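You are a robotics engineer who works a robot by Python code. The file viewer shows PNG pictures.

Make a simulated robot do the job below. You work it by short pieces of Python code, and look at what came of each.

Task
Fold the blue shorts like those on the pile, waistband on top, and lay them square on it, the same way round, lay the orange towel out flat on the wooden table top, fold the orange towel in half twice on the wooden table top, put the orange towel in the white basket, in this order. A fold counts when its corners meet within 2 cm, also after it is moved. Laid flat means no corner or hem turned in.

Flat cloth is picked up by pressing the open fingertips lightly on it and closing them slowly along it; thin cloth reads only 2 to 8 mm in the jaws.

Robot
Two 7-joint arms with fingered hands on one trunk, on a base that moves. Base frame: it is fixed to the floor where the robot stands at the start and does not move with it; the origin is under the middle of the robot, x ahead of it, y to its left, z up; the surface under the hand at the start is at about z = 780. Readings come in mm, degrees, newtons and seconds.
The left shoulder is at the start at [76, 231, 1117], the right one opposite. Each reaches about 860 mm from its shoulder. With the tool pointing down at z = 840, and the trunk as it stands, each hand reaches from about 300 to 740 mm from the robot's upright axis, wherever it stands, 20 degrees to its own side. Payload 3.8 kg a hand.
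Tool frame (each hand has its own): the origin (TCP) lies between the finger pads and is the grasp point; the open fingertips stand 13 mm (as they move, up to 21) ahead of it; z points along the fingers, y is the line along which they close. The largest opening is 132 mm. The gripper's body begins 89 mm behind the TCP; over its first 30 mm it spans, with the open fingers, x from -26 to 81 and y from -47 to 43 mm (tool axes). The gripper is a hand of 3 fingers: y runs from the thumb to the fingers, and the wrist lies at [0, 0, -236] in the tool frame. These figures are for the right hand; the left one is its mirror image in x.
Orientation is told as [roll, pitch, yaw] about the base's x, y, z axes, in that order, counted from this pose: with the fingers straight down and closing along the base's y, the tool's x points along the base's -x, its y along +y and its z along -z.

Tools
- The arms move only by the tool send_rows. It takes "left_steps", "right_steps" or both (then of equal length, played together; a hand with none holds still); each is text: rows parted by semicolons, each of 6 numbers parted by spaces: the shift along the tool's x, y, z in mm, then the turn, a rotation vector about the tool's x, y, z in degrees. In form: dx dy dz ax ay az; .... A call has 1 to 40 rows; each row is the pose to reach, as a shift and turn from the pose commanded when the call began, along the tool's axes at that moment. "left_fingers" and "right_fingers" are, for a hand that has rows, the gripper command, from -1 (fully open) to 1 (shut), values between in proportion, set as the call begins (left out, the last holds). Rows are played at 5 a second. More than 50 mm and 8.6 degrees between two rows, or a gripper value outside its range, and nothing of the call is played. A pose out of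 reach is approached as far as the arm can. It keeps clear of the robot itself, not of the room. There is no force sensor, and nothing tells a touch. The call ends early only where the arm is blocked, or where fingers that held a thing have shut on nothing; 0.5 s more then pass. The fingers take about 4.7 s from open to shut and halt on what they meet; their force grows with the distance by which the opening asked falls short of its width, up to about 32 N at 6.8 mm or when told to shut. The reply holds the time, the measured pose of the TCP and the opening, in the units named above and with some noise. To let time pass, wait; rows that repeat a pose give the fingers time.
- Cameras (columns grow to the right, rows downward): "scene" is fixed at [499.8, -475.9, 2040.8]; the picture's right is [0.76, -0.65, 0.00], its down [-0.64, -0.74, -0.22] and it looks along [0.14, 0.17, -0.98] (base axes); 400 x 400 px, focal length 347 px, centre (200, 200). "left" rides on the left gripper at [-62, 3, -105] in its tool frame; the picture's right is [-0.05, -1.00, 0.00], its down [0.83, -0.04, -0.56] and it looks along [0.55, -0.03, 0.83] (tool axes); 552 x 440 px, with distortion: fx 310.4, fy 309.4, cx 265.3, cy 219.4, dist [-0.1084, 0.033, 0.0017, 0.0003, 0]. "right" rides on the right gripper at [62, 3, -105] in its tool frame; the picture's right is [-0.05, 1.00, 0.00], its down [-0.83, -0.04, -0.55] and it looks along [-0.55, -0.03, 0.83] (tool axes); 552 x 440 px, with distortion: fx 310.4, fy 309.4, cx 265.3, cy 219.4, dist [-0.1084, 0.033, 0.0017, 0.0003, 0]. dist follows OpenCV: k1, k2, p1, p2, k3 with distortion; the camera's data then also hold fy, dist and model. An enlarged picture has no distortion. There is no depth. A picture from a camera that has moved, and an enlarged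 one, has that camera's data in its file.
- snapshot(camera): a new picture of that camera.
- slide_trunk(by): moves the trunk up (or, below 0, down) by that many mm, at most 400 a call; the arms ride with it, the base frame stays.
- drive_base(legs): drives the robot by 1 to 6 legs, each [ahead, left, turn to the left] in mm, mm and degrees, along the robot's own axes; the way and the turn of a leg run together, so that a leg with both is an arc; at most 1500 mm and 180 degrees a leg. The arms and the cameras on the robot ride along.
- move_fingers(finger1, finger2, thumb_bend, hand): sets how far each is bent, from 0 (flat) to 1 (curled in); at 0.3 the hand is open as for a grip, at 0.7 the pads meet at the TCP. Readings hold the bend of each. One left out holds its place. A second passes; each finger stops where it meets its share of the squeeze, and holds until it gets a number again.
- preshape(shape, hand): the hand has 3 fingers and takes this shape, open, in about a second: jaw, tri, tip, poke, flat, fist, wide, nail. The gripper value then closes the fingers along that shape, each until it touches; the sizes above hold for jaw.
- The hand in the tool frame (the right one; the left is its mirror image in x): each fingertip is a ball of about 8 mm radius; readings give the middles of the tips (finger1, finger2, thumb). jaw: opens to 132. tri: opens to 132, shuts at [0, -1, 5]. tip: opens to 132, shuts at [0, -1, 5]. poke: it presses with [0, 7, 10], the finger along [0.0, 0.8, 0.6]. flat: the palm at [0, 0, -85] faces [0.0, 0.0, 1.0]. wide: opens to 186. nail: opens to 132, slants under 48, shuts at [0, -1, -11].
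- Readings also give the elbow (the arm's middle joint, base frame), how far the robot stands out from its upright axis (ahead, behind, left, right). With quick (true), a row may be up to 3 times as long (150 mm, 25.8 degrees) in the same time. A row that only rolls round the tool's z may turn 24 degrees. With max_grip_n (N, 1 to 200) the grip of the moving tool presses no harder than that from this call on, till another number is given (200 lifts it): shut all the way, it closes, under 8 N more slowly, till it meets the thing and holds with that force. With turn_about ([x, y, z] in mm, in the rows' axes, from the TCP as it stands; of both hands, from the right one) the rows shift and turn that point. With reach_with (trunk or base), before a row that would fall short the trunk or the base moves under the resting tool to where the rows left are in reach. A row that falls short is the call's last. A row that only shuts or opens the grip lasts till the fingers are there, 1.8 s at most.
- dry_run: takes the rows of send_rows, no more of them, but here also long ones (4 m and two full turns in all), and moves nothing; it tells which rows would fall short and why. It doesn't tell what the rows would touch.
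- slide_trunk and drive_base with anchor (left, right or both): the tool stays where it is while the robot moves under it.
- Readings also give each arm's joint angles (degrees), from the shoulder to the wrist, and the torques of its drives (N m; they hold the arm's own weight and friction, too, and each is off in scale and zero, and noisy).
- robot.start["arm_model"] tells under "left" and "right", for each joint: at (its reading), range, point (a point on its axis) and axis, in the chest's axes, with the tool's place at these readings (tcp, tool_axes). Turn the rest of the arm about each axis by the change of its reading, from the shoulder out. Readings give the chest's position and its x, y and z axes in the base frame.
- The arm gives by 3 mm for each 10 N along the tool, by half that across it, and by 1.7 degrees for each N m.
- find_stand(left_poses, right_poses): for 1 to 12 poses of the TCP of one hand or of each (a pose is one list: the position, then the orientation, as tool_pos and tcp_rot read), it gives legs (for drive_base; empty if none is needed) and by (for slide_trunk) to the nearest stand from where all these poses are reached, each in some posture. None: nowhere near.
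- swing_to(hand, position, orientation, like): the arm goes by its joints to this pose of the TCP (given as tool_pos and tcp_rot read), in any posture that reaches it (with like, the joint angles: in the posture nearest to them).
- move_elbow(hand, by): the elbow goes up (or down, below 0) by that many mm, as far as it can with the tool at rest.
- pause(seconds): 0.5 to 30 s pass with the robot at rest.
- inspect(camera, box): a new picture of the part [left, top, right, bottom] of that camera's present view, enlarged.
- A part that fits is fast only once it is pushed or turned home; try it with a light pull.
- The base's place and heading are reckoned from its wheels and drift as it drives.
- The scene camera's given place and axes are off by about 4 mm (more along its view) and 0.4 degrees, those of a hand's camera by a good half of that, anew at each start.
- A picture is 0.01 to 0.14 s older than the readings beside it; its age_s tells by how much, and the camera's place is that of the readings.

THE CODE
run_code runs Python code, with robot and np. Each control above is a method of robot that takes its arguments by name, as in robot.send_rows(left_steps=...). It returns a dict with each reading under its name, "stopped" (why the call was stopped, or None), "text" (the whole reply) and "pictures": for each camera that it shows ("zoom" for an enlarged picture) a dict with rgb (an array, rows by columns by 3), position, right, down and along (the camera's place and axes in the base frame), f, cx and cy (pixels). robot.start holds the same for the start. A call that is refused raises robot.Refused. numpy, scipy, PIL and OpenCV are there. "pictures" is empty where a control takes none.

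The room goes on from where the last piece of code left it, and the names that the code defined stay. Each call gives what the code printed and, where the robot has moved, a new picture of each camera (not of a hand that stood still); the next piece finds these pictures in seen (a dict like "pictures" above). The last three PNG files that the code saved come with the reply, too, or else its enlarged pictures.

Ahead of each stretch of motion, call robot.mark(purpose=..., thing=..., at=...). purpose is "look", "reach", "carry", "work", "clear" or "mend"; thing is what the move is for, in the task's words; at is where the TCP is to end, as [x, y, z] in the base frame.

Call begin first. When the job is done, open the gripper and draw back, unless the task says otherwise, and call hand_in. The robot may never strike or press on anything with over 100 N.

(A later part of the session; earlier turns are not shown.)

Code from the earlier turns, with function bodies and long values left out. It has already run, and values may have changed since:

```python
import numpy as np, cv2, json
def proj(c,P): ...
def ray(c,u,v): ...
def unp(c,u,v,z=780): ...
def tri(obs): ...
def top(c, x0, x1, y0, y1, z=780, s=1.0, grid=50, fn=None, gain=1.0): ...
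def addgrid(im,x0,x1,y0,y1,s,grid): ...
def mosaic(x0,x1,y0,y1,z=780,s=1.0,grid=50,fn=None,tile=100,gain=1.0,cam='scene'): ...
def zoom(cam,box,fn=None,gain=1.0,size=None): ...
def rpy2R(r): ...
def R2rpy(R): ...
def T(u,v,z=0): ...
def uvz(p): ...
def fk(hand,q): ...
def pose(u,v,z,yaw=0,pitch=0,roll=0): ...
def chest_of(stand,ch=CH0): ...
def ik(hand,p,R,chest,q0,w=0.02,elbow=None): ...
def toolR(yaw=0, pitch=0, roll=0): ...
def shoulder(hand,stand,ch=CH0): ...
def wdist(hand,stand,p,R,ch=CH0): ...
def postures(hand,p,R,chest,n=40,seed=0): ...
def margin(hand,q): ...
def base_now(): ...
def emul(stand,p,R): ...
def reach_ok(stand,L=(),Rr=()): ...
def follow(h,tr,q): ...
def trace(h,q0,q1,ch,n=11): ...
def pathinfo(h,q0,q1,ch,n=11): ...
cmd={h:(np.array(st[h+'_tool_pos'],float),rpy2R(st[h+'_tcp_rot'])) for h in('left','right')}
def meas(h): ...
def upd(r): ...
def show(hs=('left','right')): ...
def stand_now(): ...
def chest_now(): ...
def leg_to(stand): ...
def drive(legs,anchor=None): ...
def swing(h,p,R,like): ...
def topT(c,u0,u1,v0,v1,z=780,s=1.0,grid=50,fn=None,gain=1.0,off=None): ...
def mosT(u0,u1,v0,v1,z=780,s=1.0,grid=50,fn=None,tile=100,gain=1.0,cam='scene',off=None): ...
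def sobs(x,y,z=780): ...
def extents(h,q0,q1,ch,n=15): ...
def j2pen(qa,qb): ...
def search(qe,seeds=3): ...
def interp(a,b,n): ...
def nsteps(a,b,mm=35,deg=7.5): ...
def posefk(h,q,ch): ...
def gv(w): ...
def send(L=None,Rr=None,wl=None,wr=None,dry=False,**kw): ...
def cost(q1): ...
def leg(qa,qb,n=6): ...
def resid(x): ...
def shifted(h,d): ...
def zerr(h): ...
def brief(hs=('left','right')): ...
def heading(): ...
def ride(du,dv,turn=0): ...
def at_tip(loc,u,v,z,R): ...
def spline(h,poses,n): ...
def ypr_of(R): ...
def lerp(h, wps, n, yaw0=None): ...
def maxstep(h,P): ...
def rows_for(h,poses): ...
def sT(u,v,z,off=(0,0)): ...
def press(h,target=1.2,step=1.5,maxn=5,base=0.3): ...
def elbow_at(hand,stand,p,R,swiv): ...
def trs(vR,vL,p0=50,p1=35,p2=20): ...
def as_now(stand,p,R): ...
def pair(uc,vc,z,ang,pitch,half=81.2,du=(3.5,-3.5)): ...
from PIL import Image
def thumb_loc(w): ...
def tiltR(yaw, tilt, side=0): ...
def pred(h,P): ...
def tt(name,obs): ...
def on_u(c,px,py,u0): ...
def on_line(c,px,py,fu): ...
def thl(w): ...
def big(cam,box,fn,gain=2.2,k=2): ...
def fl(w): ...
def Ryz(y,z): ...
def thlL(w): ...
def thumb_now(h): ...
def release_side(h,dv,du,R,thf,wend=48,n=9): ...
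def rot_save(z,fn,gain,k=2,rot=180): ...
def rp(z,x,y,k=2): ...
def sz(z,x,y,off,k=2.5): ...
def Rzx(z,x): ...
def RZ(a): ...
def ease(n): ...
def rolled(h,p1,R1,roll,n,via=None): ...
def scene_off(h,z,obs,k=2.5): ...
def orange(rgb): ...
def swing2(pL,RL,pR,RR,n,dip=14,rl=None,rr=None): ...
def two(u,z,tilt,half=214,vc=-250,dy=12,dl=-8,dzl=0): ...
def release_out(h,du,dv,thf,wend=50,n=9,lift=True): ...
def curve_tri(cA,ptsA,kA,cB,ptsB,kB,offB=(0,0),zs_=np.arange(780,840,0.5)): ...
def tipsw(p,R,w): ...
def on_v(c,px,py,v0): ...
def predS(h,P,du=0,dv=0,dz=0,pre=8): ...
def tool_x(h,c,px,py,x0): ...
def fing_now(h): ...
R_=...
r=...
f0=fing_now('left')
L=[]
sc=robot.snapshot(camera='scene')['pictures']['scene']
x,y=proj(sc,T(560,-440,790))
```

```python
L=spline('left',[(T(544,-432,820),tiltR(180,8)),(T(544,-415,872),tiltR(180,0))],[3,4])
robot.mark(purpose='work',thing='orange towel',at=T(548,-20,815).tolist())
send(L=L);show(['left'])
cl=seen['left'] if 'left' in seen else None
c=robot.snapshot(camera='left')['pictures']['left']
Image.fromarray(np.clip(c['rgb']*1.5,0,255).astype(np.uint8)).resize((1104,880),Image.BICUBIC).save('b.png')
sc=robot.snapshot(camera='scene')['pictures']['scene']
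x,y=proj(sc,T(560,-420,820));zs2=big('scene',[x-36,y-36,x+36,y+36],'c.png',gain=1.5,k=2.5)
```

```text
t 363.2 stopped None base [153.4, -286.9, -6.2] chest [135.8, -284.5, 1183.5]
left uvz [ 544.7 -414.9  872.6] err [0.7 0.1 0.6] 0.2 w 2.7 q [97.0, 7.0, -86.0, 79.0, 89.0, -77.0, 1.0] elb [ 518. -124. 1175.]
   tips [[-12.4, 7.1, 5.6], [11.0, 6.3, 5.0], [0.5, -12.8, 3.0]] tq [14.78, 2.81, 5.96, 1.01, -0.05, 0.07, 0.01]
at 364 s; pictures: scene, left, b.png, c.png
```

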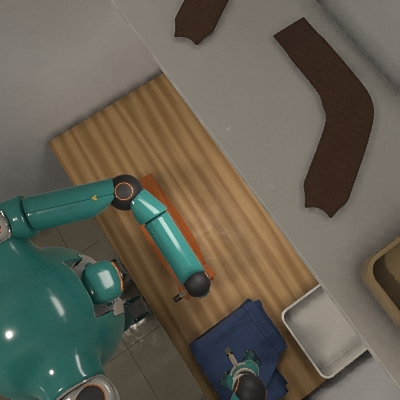

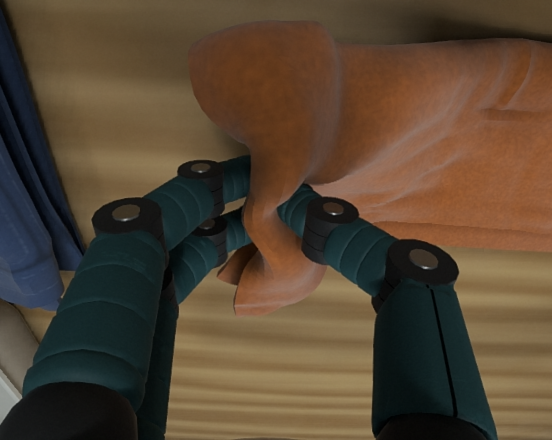

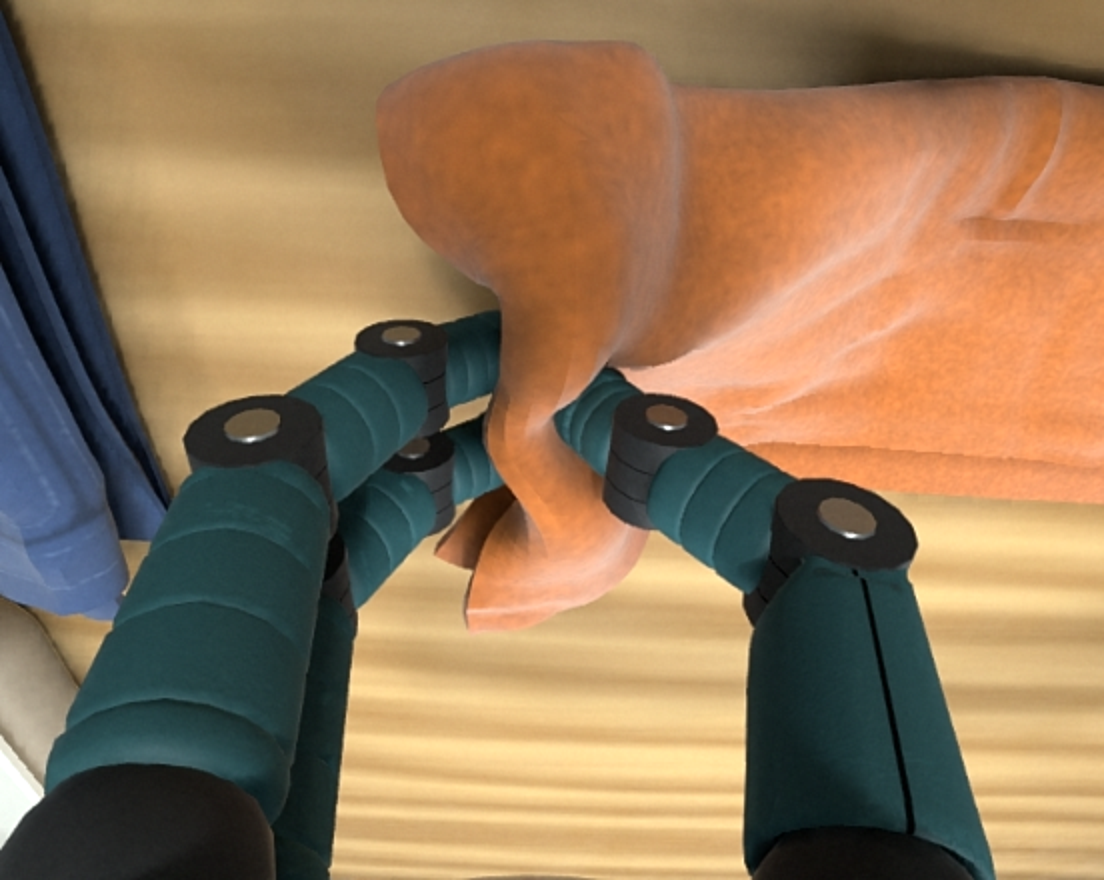

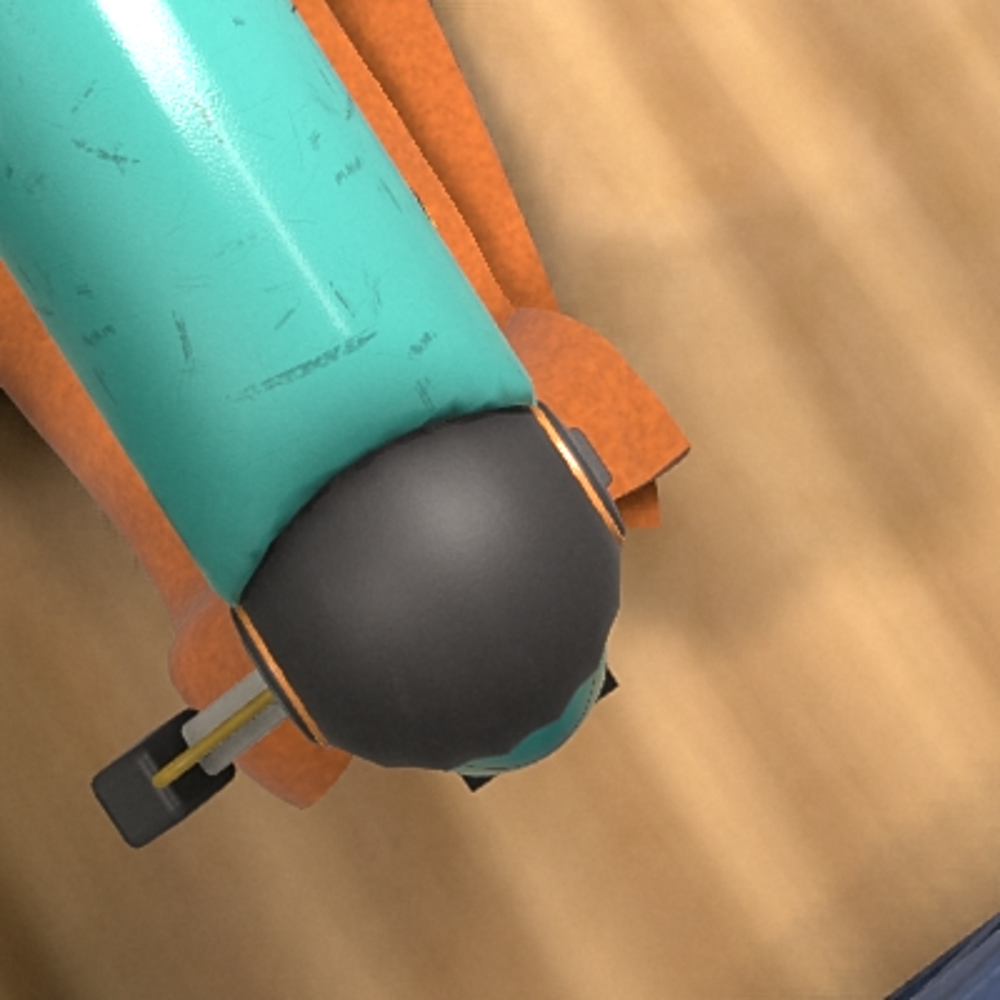

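```python
L=spline('left',[(T(544,-360,935),tiltR(180,-8)),(T(545,-280,968),tiltR(180,-24)),(T(545,-195,970),tiltR(180,-42)),(T(546,-120,935),tiltR(180,-58)),(T(546,-72,885),tiltR(180,-68))],[4,4,4,4,4])
print(maxstep('left',L))
c0=cmd['left'];cmd['left']=L[-1];E=spline('left',[(T(546,-33,832),tiltR(180,-72)),(T(546,45,835),tiltR(180,-55))],[4,6]);cmd['left']=c0
pred('left',L+E)
print(robot.dry_run(left_steps=rows_for('left',L+E))['text'])
```

```text
(np.float64(22.6), np.float64(4.5))
left [ 544. -403.  891.] [ 97.  11. -84.  84.  89. -77.   2.] 0.0 elb [ 525. -103. 1186.]
left [ 544. -322.  956.] [ 93.  37. -76. 110.  90. -70.   2.] 0.0 elb [ 525.   41. 1206.]
left [ 545. -216.  970.] [ 73.  66. -66. 124.  98. -51. -22.] 0.0 elb [ 432.  204. 1179.]
left [ 546. -120.  935.] [ 40.  78. -49. 115. 132. -45. -74.] 0.0 elb [ 324.  269. 1131.]
left [546. -63. 866.] [  25.   70.  -42.   96.  145.  -58. -102.] 0.0 elb [ 291.  262. 1067.]
left [546. -10. 832.] [  23.   69.  -42.   87.  145.  -65. -108.] 0.0 elb [ 286.  263. 1063.]
left [546.  45. 835.] [  25.   77.  -43.   88.  140.  -64. -104.] 0.0 elb [ 282.  278. 1105.]
every row is in reach
left fingertips at the last pose, as now bent (base frame): [[535.0, -25.0, 837.0], [559.0, -26.0, 837.0], [549.0, -12.0, 823.0]]
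at 364 s; pictures: scene
```

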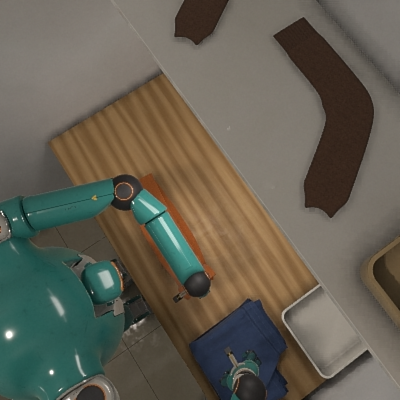

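```python
robot.mark(purpose='work',thing='orange towel',at=T(546,-33,832).tolist())
send(L=L[:16]);show(['left'])
raw=mosT(380,700,-400,200,z=786,s=1.6,fn='a.png')
```

```text
t 367.3 stopped None base [153.4, -286.9, -6.2] chest [135.5, -284.3, 1183.7]
left uvz [ 546.9 -119.6  934.9] err [ 0.9  0.4 -0.1] 0.4 w 2.7 q [42.0, 78.0, -52.0, 115.0, 133.0, -44.0, -76.0] elb [ 326.  269. 1137.]
   tips [[-12.0, 7.5, 7.0], [11.5, 7.4, 6.4], [-1.3, -9.5, 2.2]] tq [10.13, 9.05, 6.34, 2.87, 0.54, 0.28, 0.04]
at 368 s; pictures: scene, left, a.png
```

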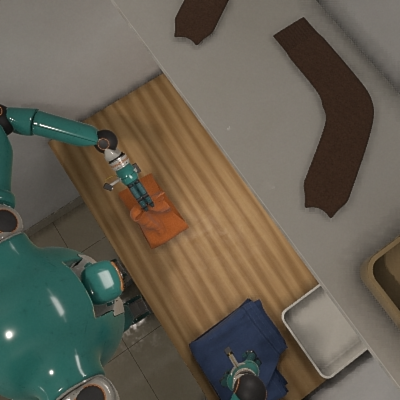

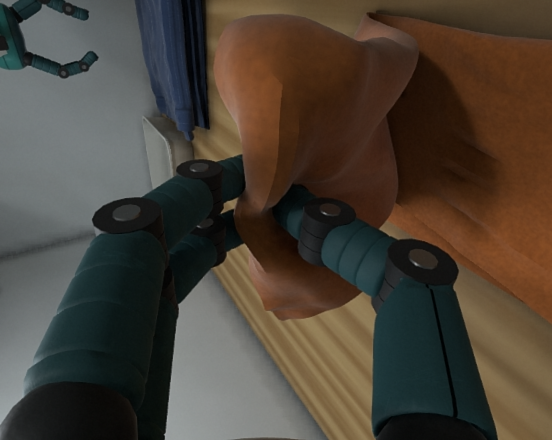

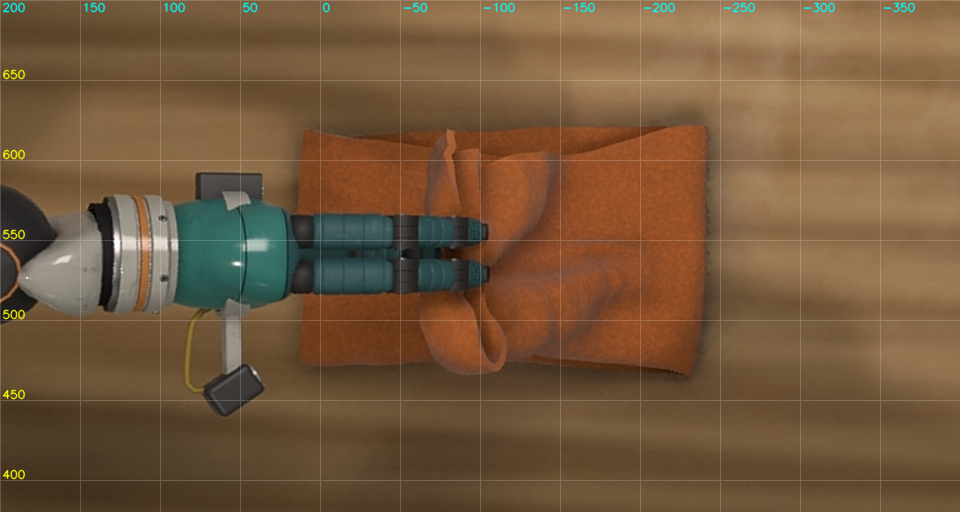

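```python
L=spline('left',[(T(547,-72,885),tiltR(180,-68)),(T(548,-40,836),tiltR(180,-73))],[4,4])
send(L=L);show(['left'])
raw=mosT(420,680,-280,100,z=795,s=2.7,fn='a.png')
c=robot.snapshot(camera='left')['pictures']['left']
Image.fromarray(np.clip(c['rgb']*1.5,0,255).astype(np.uint8)).resize((1104,880),Image.BICUBIC).save('b.png')
```

```text
t 369.8 stopped None base [153.4, -286.9, -6.2] chest [135.6, -284.3, 1183.7]
left uvz [548.7 -39.5 835.6] err [ 0.7  0.5 -0.4] 0.1 w 2.3 q [21.0, 63.0, -37.0, 85.0, 144.0, -67.0, -108.0] elb [ 284.  247. 1029.]
   tips [[-12.0, 7.5, 7.0], [11.5, 7.4, 6.4], [-1.3, -9.5, 2.2]] tq [9.48, 9.9, 5.27, 3.8, 0.79, -0.24, 0.13]
at 370 s; pictures: scene, left, a.png, b.png
```

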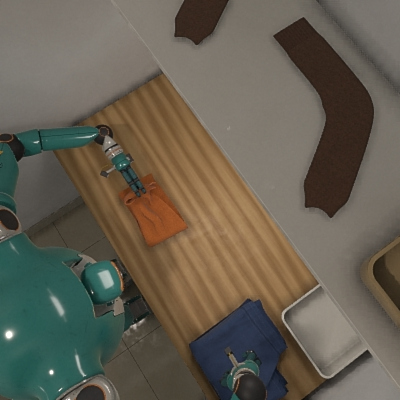

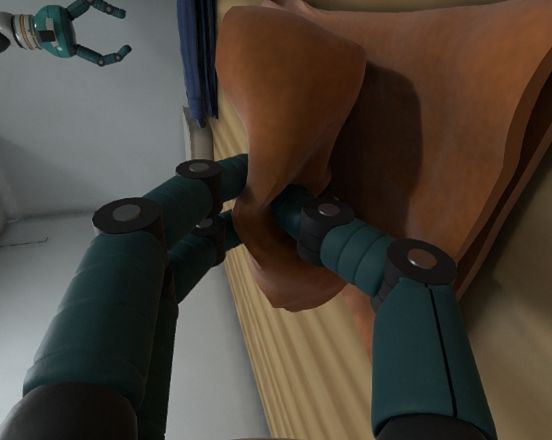

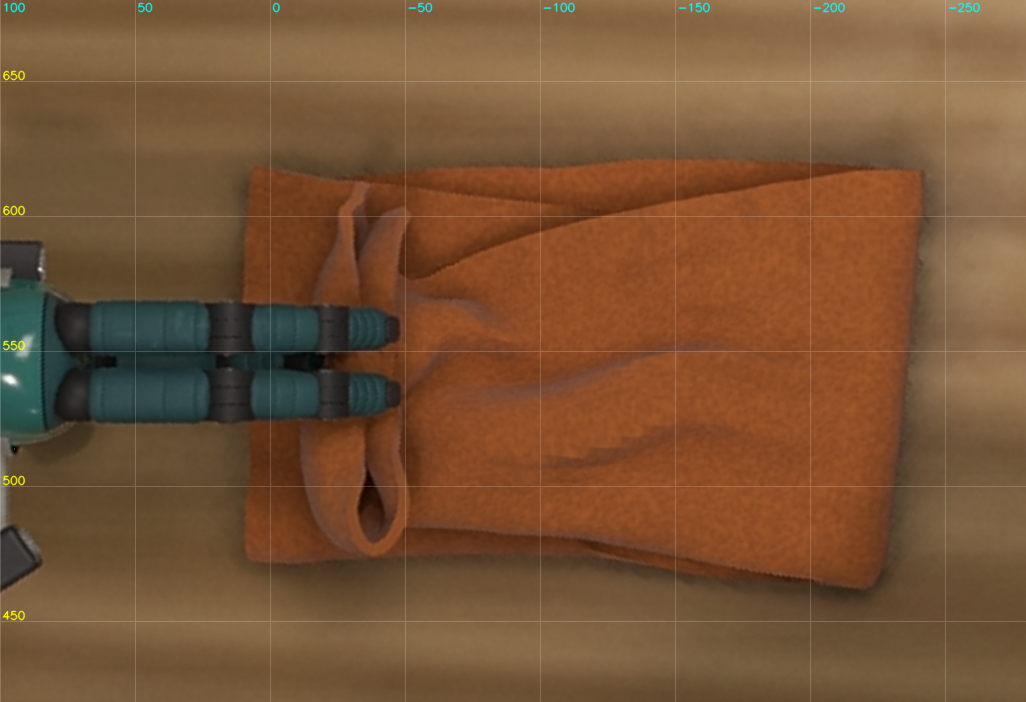

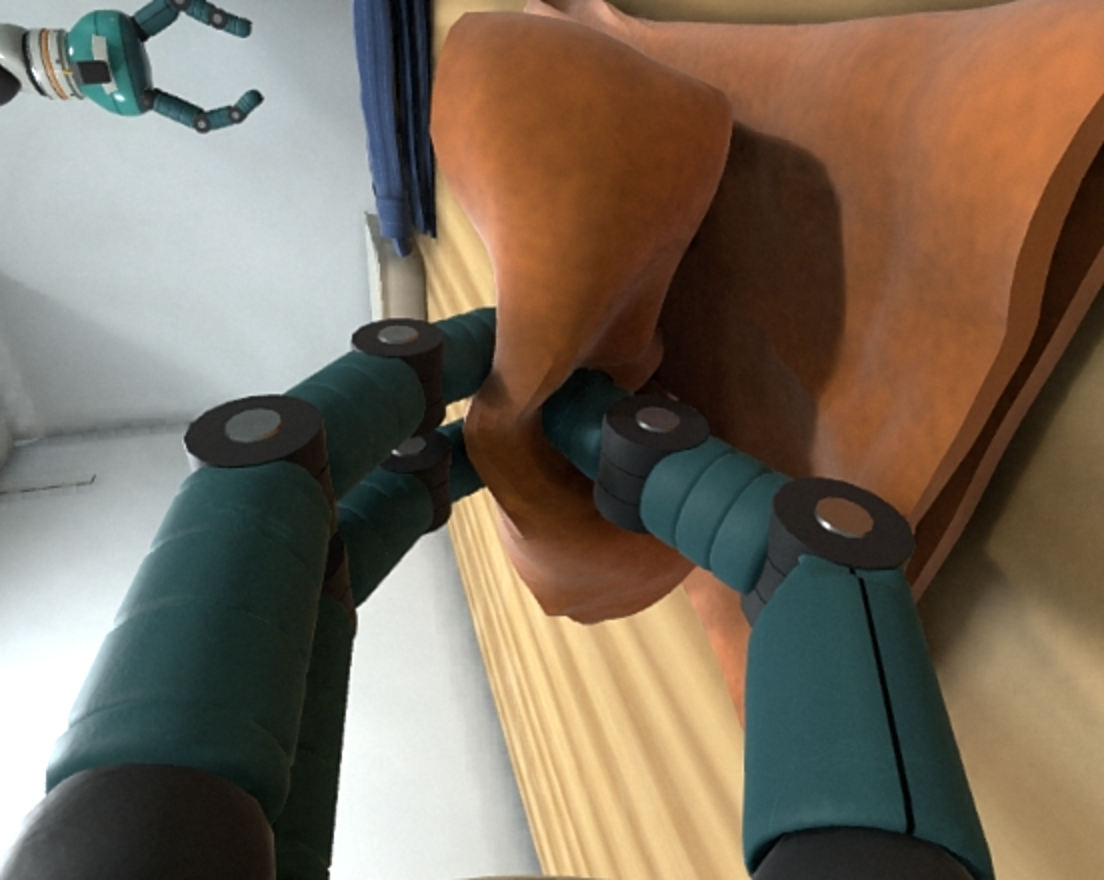

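```python
t0=thumb_now('left');print(t0)
L=[]
for i in range(1,13):
    w=min(30,5.6*i);t=np.interp(i,[0,1,6,12],[-73,-73,-58,-48]);dv=np.interp(i,[0,1,3,6,12],[0,0,4,20,80]);z=np.interp(i,[0,1,6,12],[t0[2],t0[2]-1,808,804])
    L.append(at_tip(thlL(w),t0[0],t0[1]+dv,z,tiltR(180,t)))
    print(np.round(tipsw(*L[-1],w)).tolist())
pred('left',L)
robot.mark(purpose='clear',thing='orange towel',at=L[-1][0].tolist())
send(L=L[:6],wl=30);show(['left'])
raw=mosT(420,680,-280,100,z=795,s=2.7,fn='a.png')
c=robot.snapshot(camera='left')['pictures']['left']
Image.fromarray(np.clip(c['rgb']*1.5,0,255).astype(np.uint8)).resize((1104,880),Image.BICUBIC).save('b.png')
```

```text
[546.7        -39.32633927 826.27188707]
[[547.0, -39.0, 825.0], [547.0, -46.0, 846.0]]
[[547.0, -37.0, 822.0], [547.0, -47.0, 847.0]]
[[547.0, -35.0, 818.0], [547.0, -49.0, 849.0]]
[[547.0, -30.0, 815.0], [547.0, -47.0, 849.0]]
[[547.0, -25.0, 811.0], [547.0, -47.0, 850.0]]
[[547.0, -19.0, 808.0], [547.0, -44.0, 847.0]]
[[547.0, -9.0, 807.0], [547.0, -35.0, 846.0]]
[[547.0, 1.0, 807.0], [547.0, -27.0, 844.0]]
[[547.0, 11.0, 806.0], [547.0, -18.0, 843.0]]
[[547.0, 21.0, 805.0], [547.0, -9.0, 841.0]]
[[547.0, 31.0, 805.0], [547.0, 0.0, 840.0]]
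[[547.0, 41.0, 804.0], [547.0, 9.0, 838.0]]
left [547. -39. 838.] [  21.   63.  -37.   86.  144.  -67. -107.] 0.0 elb [ 282.  248. 1031.]
left [547. -38. 836.] [  22.   66.  -39.   90.  140.  -62. -103.] 0.0 elb [ 284.  256. 1048.]
left [547. -32. 833.] [ 24.  70. -40.  94. 136. -59. -98.] 0.0 elb [ 286.  263. 1065.]
left [547. -19. 830.] [ 25.  72. -42.  95. 133. -58. -96.] 0.0 elb [ 287.  268. 1079.]
left [547.  -0. 828.] [ 25.  74. -42.  95. 131. -58. -95.] 0.0 elb [ 286.  272. 1090.]
left [547.  19. 826.] [ 26.  76. -43.  95. 130. -59. -94.] 0.0 elb [ 285.  276. 1101.]
left [547.  28. 825.] [ 26.  77. -43.  95. 129. -59. -94.] 0.0 elb [ 284.  277. 1106.]
t 371.4 stopped None base [153.4, -286.9, -6.2] chest [135.5, -284.4, 1183.7]
left uvz [547.9 -28.2 830.3] err [ 1.   0.1 -0.2] 0.3 w 29.5 q [24.0, 71.0, -41.0, 95.0, 133.0, -58.0, -96.0] elb [ 288.  265. 1071.]
   tips [[-12.2, 22.5, 5.0], [12.0, 22.5, 4.7], [0.5, -24.0, 3.8]] tq [8.65, 10.77, 5.96, 3.46, 0.7, -0.04, 0.08]
at 372 s; pictures: scene, left, a.png, b.png
```

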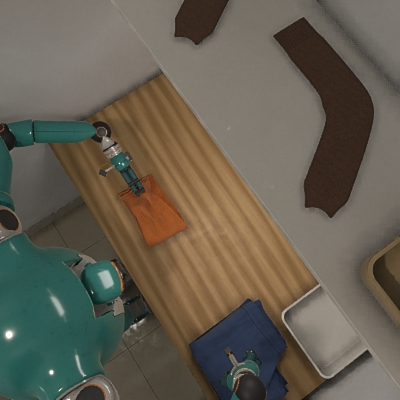

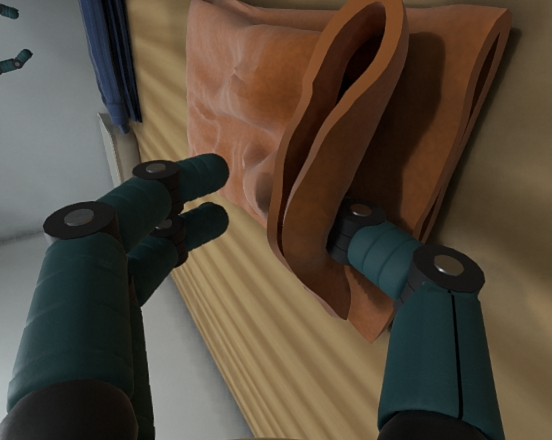

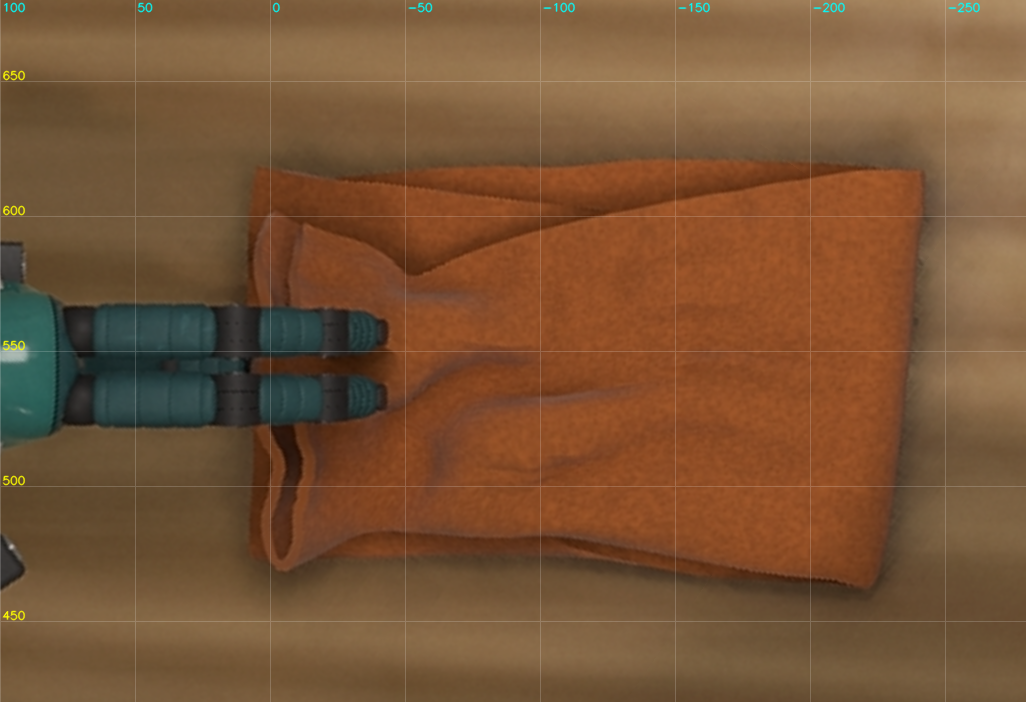

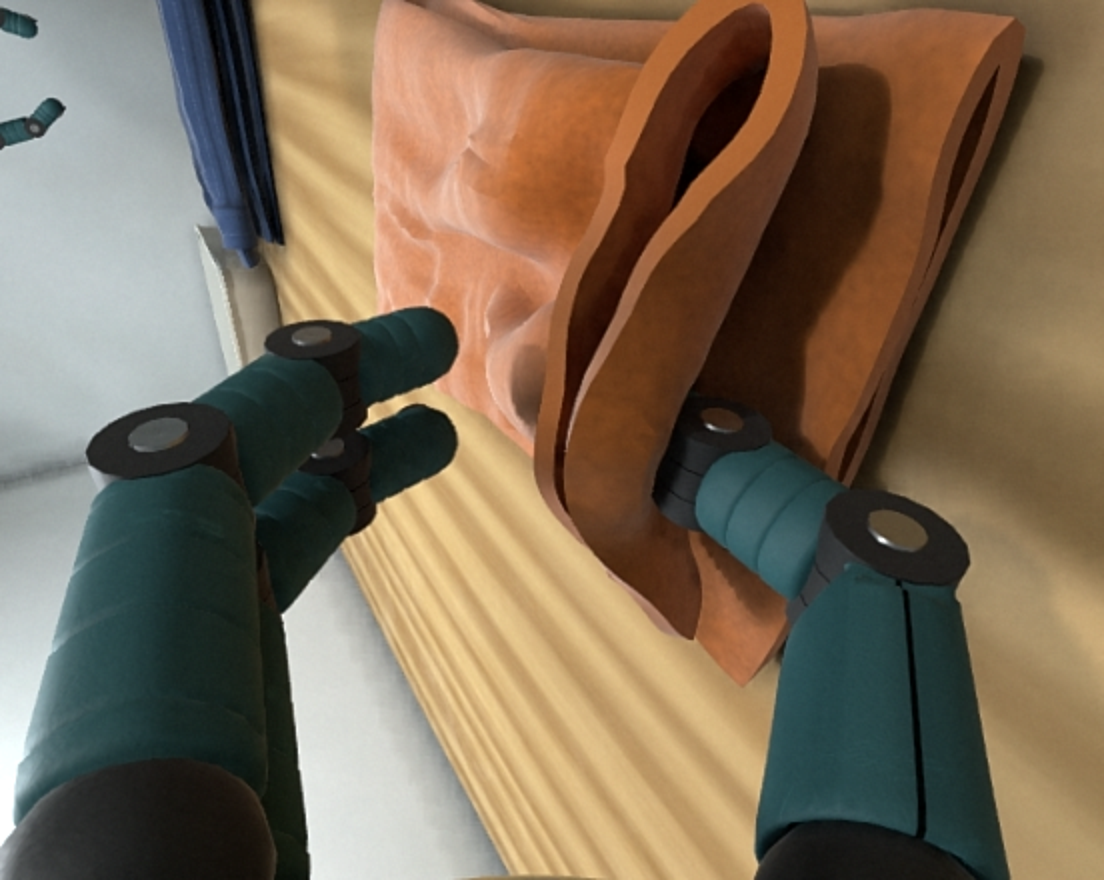

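```python
sc=robot.snapshot(camera='scene')['pictures']['scene'];cl=robot.snapshot(camera='left')['pictures']['left']
x,y=proj(sc,T(545,-20,810));zs=big('scene',[x-30,y-30,x+30,y+30],'c.png',gain=1.5,k=2.5)
zl=big('left',[250,230,410,360],'b.png',gain=1.8,k=2)
print(uvz(unp(cl,745/2,686/2,792)),uvz(unp(cl,1015/2,22/2,790)))
```

```text
[614.07255812  14.66525047 792.        ] [478.08121159  15.78177446 790.        ]
at 372 s; pictures: c.png, b.png
```

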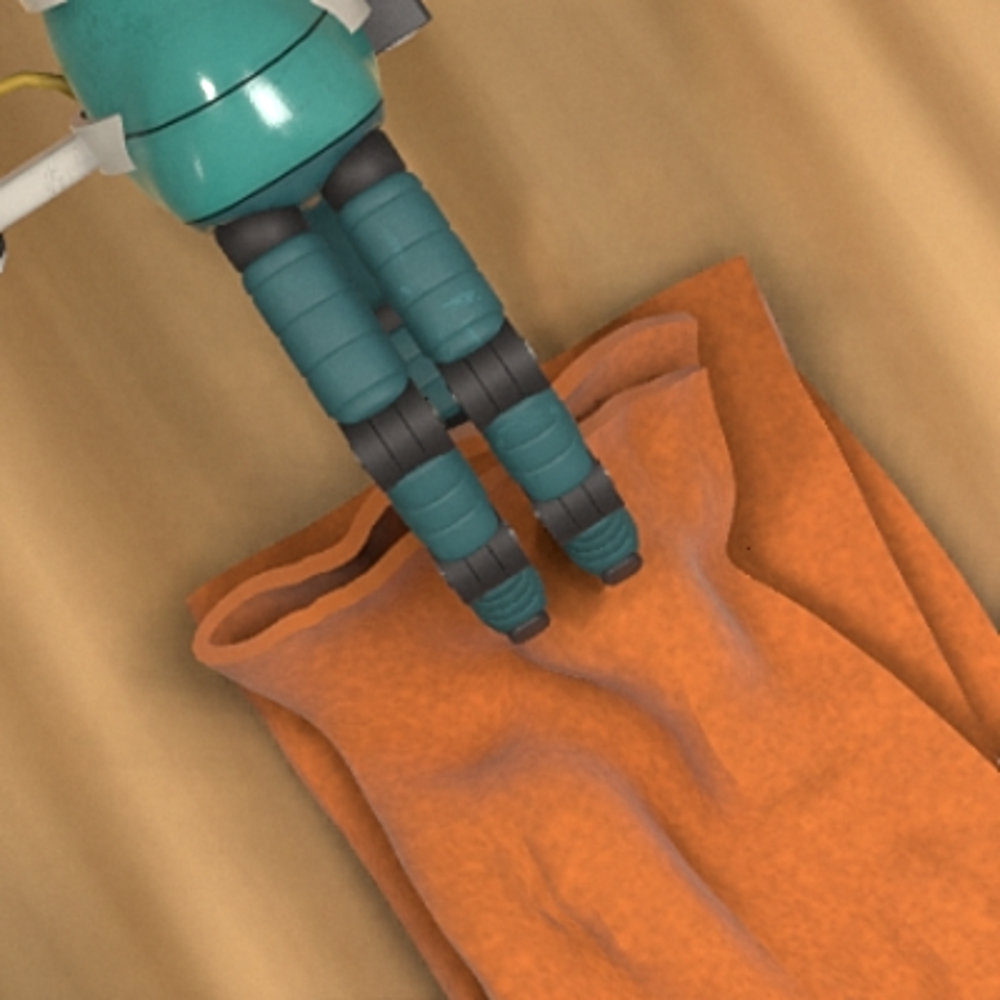

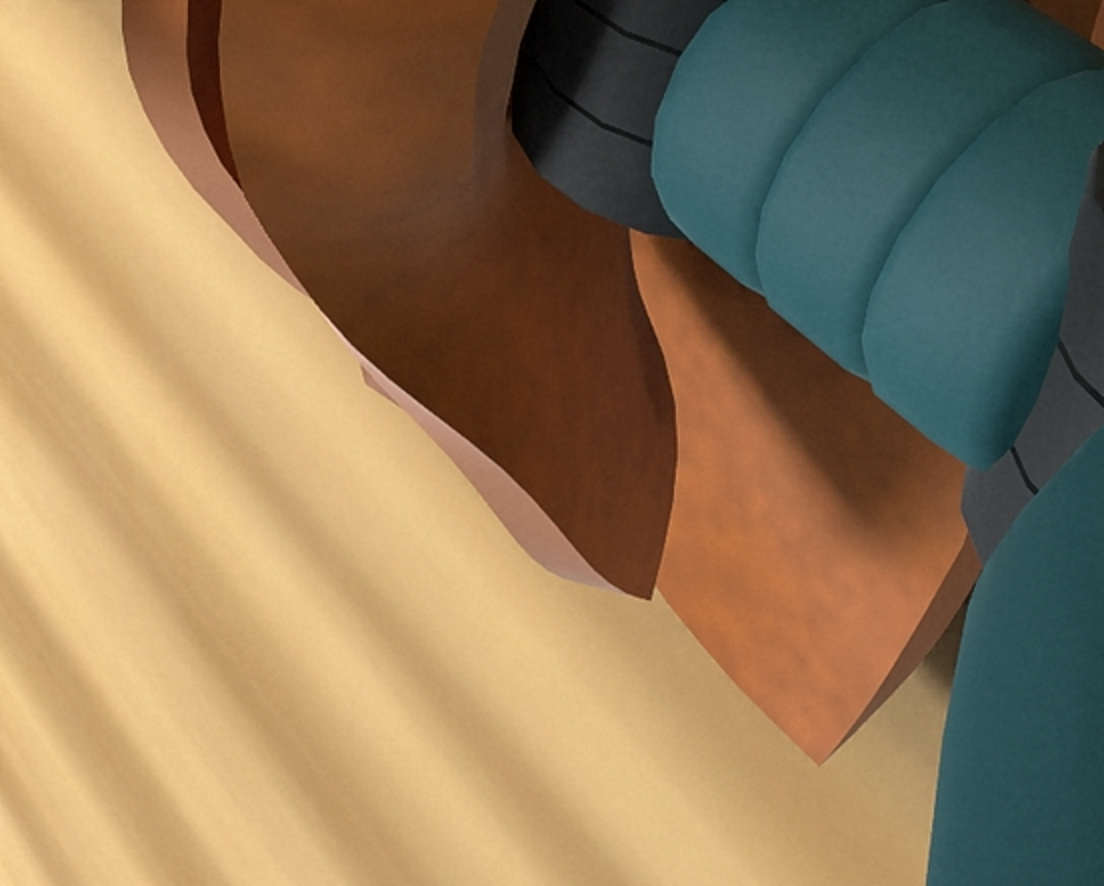

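```python
offL=np.array([3.5,7.5])
a=tt('lower far (layer2)',[(zl,820/2,765/2),sz(zs,743,258,offL)])
b=tt('upper far (layer3)',[(zl,652/2,600/2),sz(zs,698,320,offL)])
c_=tt('upper far (layer4)',[(zl,365/2,382/2),sz(zs,706,366,offL)])
d=tt('upper near',[(cl,762/2,6/2),sz(zs,208,648,offL)])
e=tt('lower near',[(cl,1012/2,22/2),sz(zs,187,603,offL)])
print('edge pts',[uvz(unp(*sz(zs,x,y,offL),800)).round().tolist() for x,y in [(727,556),(735,490),(340,745),(400,870)]])
```

```text
lower far (layer2) [621.3  13.1 788.2] [0.9 0.9]
upper far (layer3) [604.7   2.9 800.5] [0.5 0.5]
upper far (layer4) [597.3 -14.5 813.5] [4.5 4.5]
upper near [477.7  -4.1 814.5] [1.2 1.2]
lower near [477.2  15.4 790. ] [0.8 0.8]
edge pts [[581.0, -46.0, 800.0], [591.0, -34.0, 800.0], [488.0, -34.0, 800.0], [484.0, -65.0, 800.0]]
at 372 s; pictures: none, as the robot has not moved
```

```python
t0=thumb_now('left');R_=tiltR(180,-58);L=[]
for i in range(1,8):
    w=max(4,30-5.6*i);L.append(at_tip(thlL(w),np.interp(i,[0,3],[t0[0],560]),np.interp(i,[0,3],[t0[1],-17]),np.interp(i,[0,4],[808,811]),R_))
robot.mark(purpose='mend',thing='orange towel',at=L[-1][0].tolist())
send(L=L,wl=0);show(['left'])
zl=big('left',[150,40,450,360],'a.png',gain=1.6,k=2)
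L=spline('left',[(T(562,-35,855),tiltR(180,-55)),(T(563,-78,910),tiltR(180,-45))],[3,4])
send(L=L);show(['left'])
raw=mosT(420,680,-280,100,z=795,s=2.7,fn='b.png')
```

```text
t 373.5 stopped None base [153.4, -286.9, -6.2] chest [135.6, -284.4, 1183.7]
left uvz [560.3 -19.2 822.6] err [ 0.1 -0.1  0.2] 0.3 w 0.0 q [26.0, 68.0, -41.0, 90.0, 133.0, -61.0, -98.0] elb [ 296.  259. 1063.]
   tips [[-12.5, 5.9, 5.4], [12.0, 6.5, 6.5], [0.1, -13.1, 5.6]] tq [8.81, 10.99, 5.85, 3.56, 0.77, -0.1, 0.07]
t 375.6 stopped None base [153.4, -286.9, -6.2] chest [135.6, -284.4, 1183.6]
left uvz [564.1 -77.8 910.4] err [1.1 0.2 0.4] 0.3 w 0.0 q [42.0, 77.0, -47.0, 112.0, 117.0, -54.0, -63.0] elb [ 330.  267. 1134.]
   tips [[-12.5, 5.9, 5.4], [11.9, 5.9, 6.2], [0.4, -12.4, 5.1]] tq [10.23, 8.9, 6.11, 2.3, 0.41, 0.17, 0.12]
at 376 s; pictures: scene, left, a.png, b.png
```

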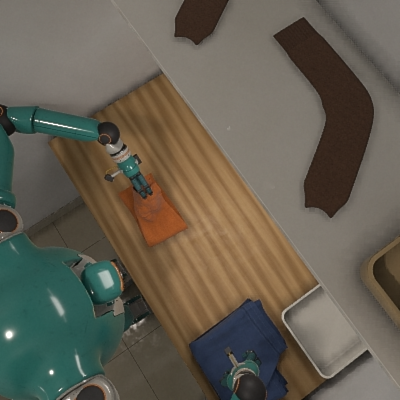

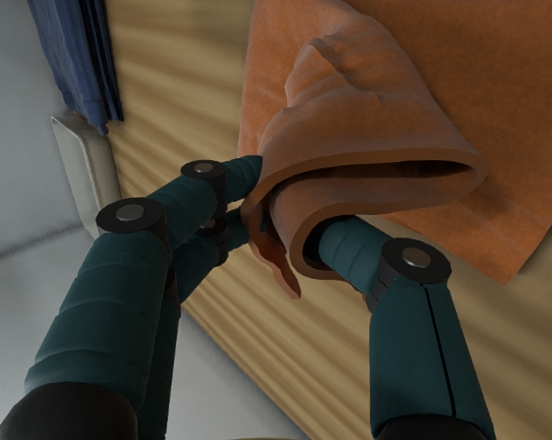

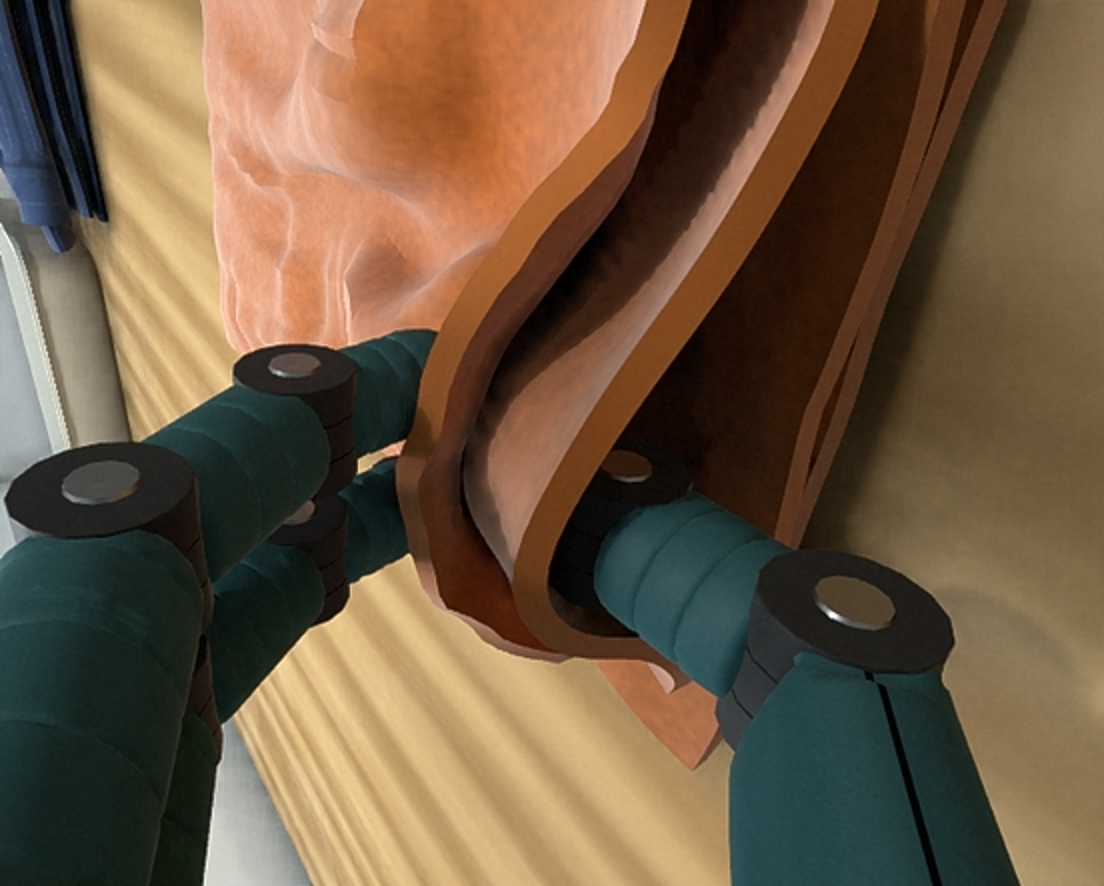

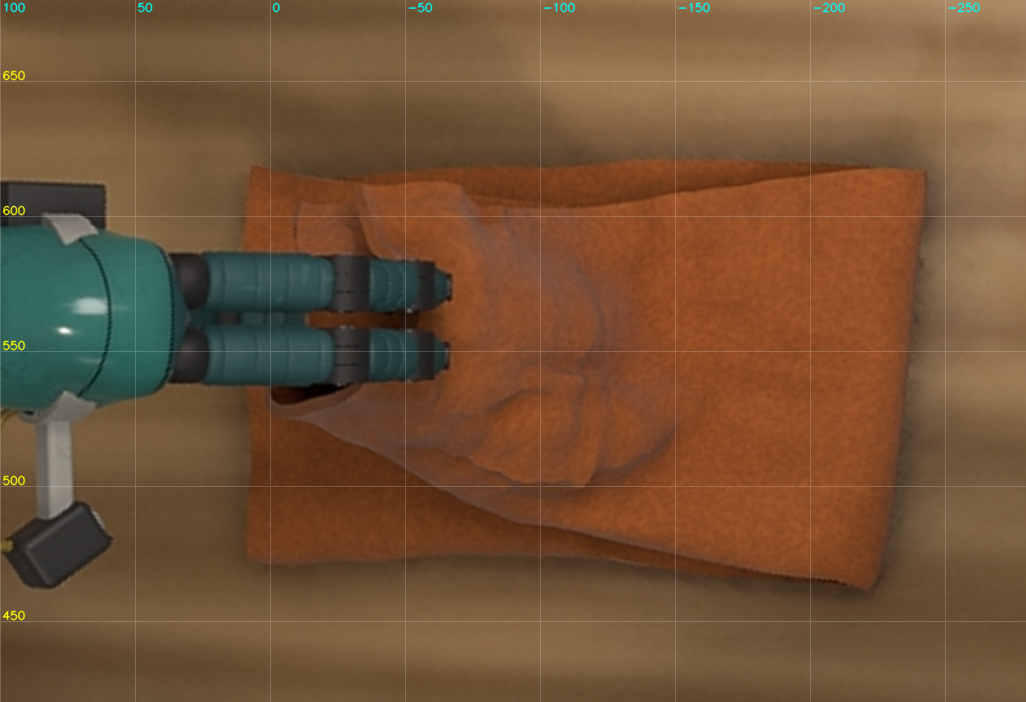

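```python
sc=robot.snapshot(camera='scene')['pictures']['scene'];cl=robot.snapshot(camera='left')['pictures']['left']
x,y=proj(sc,T(545,-60,850));zs=big('scene',[x-32,y-32,x+32,y+32],'c.png',gain=1.5,k=2.5)
Image.fromarray(np.clip(cl['rgb']*1.5,0,255).astype(np.uint8)).resize((1104,880),Image.BICUBIC).save('b.png')
cr=robot.snapshot(camera='right')['pictures']['right'];print(proj(cr,T(545,-60,850)))
```

```text
[  162.59256361 12645.08077328]
at 376 s; pictures: c.png, b.png
```

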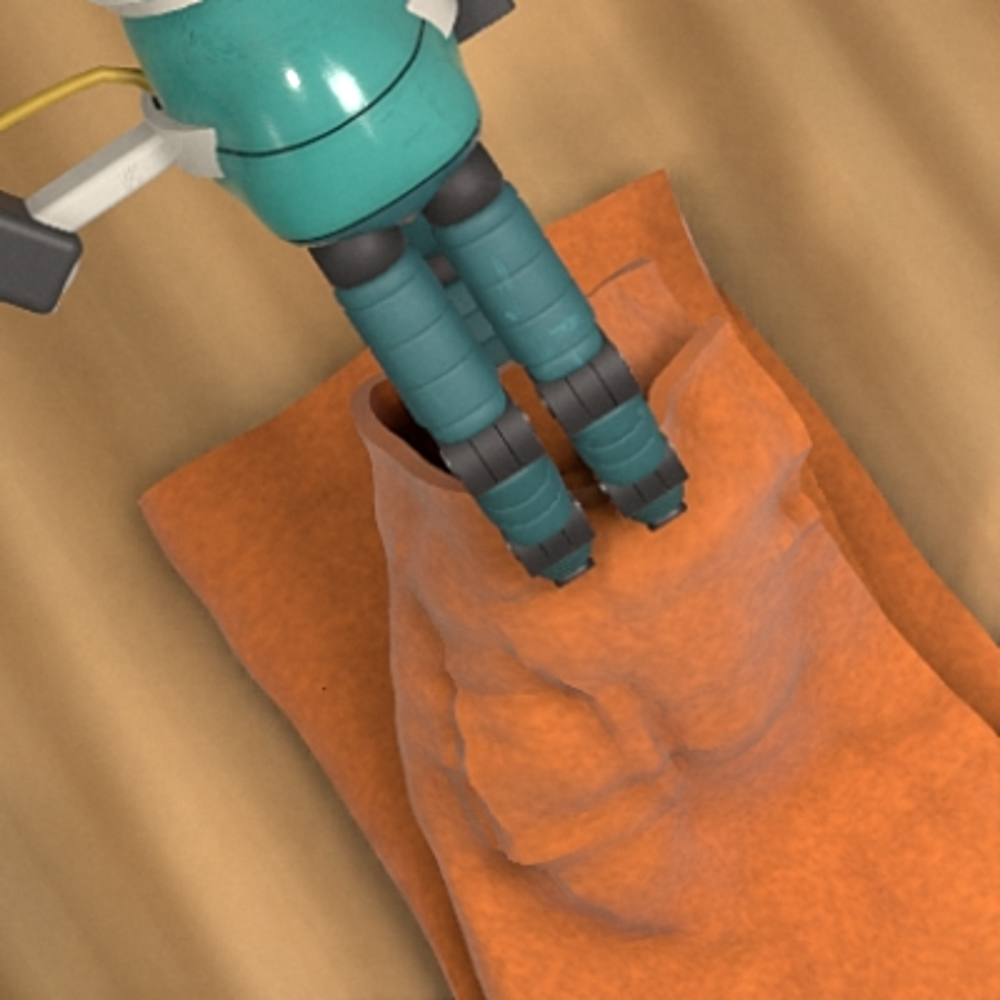

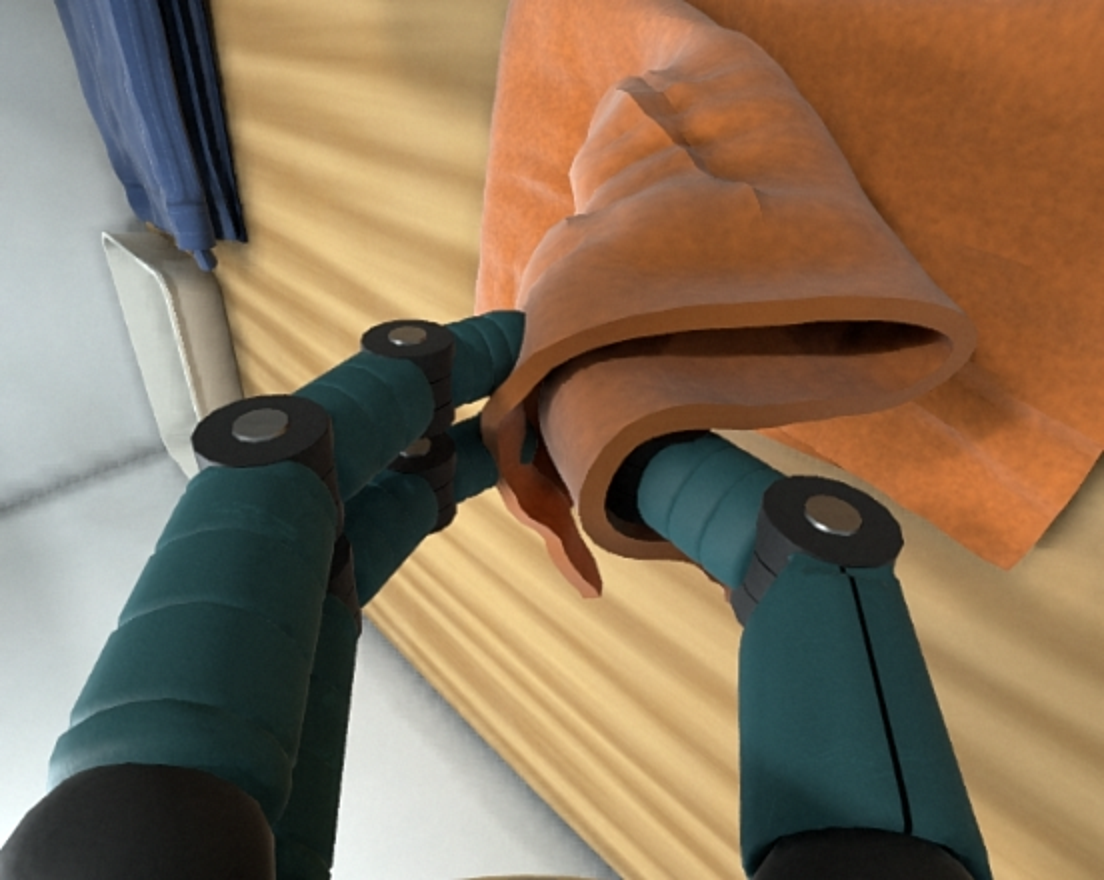

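```python
d=tt('upper near',[(cl,962/2,335/2),sz(zs,366,395,offL)])
c_=tt('layer4 far',[(cl,592/2,597/2),sz(zs,722,320,offL)])
b=tt('layer3 far',[(cl,730/2,600/2),sz(zs,650,262,offL)])
f=tt('bulge',[(cl,622/2,85/2),sz(zs,515,858,offL)])
p,R=meas('left')
for q in (d,c_,b): print((R.T@(T(*q)-p)).round(1))
```

```text
upper near [535.7 -18.6 872.2] [0.7 0.7]
layer4 far [608.1 -59.7 904.6] [0.6 0.6]
layer3 far [602.7 -34.9 887.6] [1.2 1.2]
bulge [ 507.5 -118.4  839.7] [2. 2.]
[-28.2 -69.  -14.7]
[ 44.  -16.8  -8.6]
[ 38.7 -46.5 -14. ]
at 376 s; pictures: none, as the robot has not moved
```

```python
L=spline('left',[(T(540,-66,890),tiltR(180,-53)),(T(520,-48,860),tiltR(180,-61)),(T(534,-36,846),tiltR(180,-61)),(T(556,-24,835),tiltR(180,-60)),(T(564,-15,822),tiltR(180,-58))],[3,3,2,3,3])
robot.mark(purpose='work',thing='orange towel',at=L[-1][0].tolist())
send(L=L);show(['left'])
raw=mosT(420,680,-280,100,z=795,s=2.7,fn='a.png')
cl=robot.snapshot(camera='left')['pictures']['left']
Image.fromarray(np.clip(cl['rgb']*1.5,0,255).astype(np.uint8)).resize((1104,880),Image.BICUBIC).save('b.png')
x,y=proj(sc,T(545,-20,810));zs=big('scene',[x-30,y-30,x+30,y+30],'c.png',gain=1.5,k=2.5)
```

```text
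t 379.0 stopped None base [153.4, -286.9, -6.2] chest [136.5, -284.3, 1183.1]
left uvz [564.6 -15.5 822.3] err [ 0.6 -0.5  0.3] 0.1 w 0.0 q [27.0, 69.0, -42.0, 89.0, 134.0, -61.0, -98.0] elb [ 300.  259. 1065.]
   tips [[-12.5, 5.9, 5.4], [11.9, 5.9, 6.2], [0.4, -12.4, 5.1]] tq [8.81, 10.78, 6.1, 3.32, 0.65, -0.06, 0.13]
at 379 s; pictures: scene, left, a.png, b.png, c.png
```

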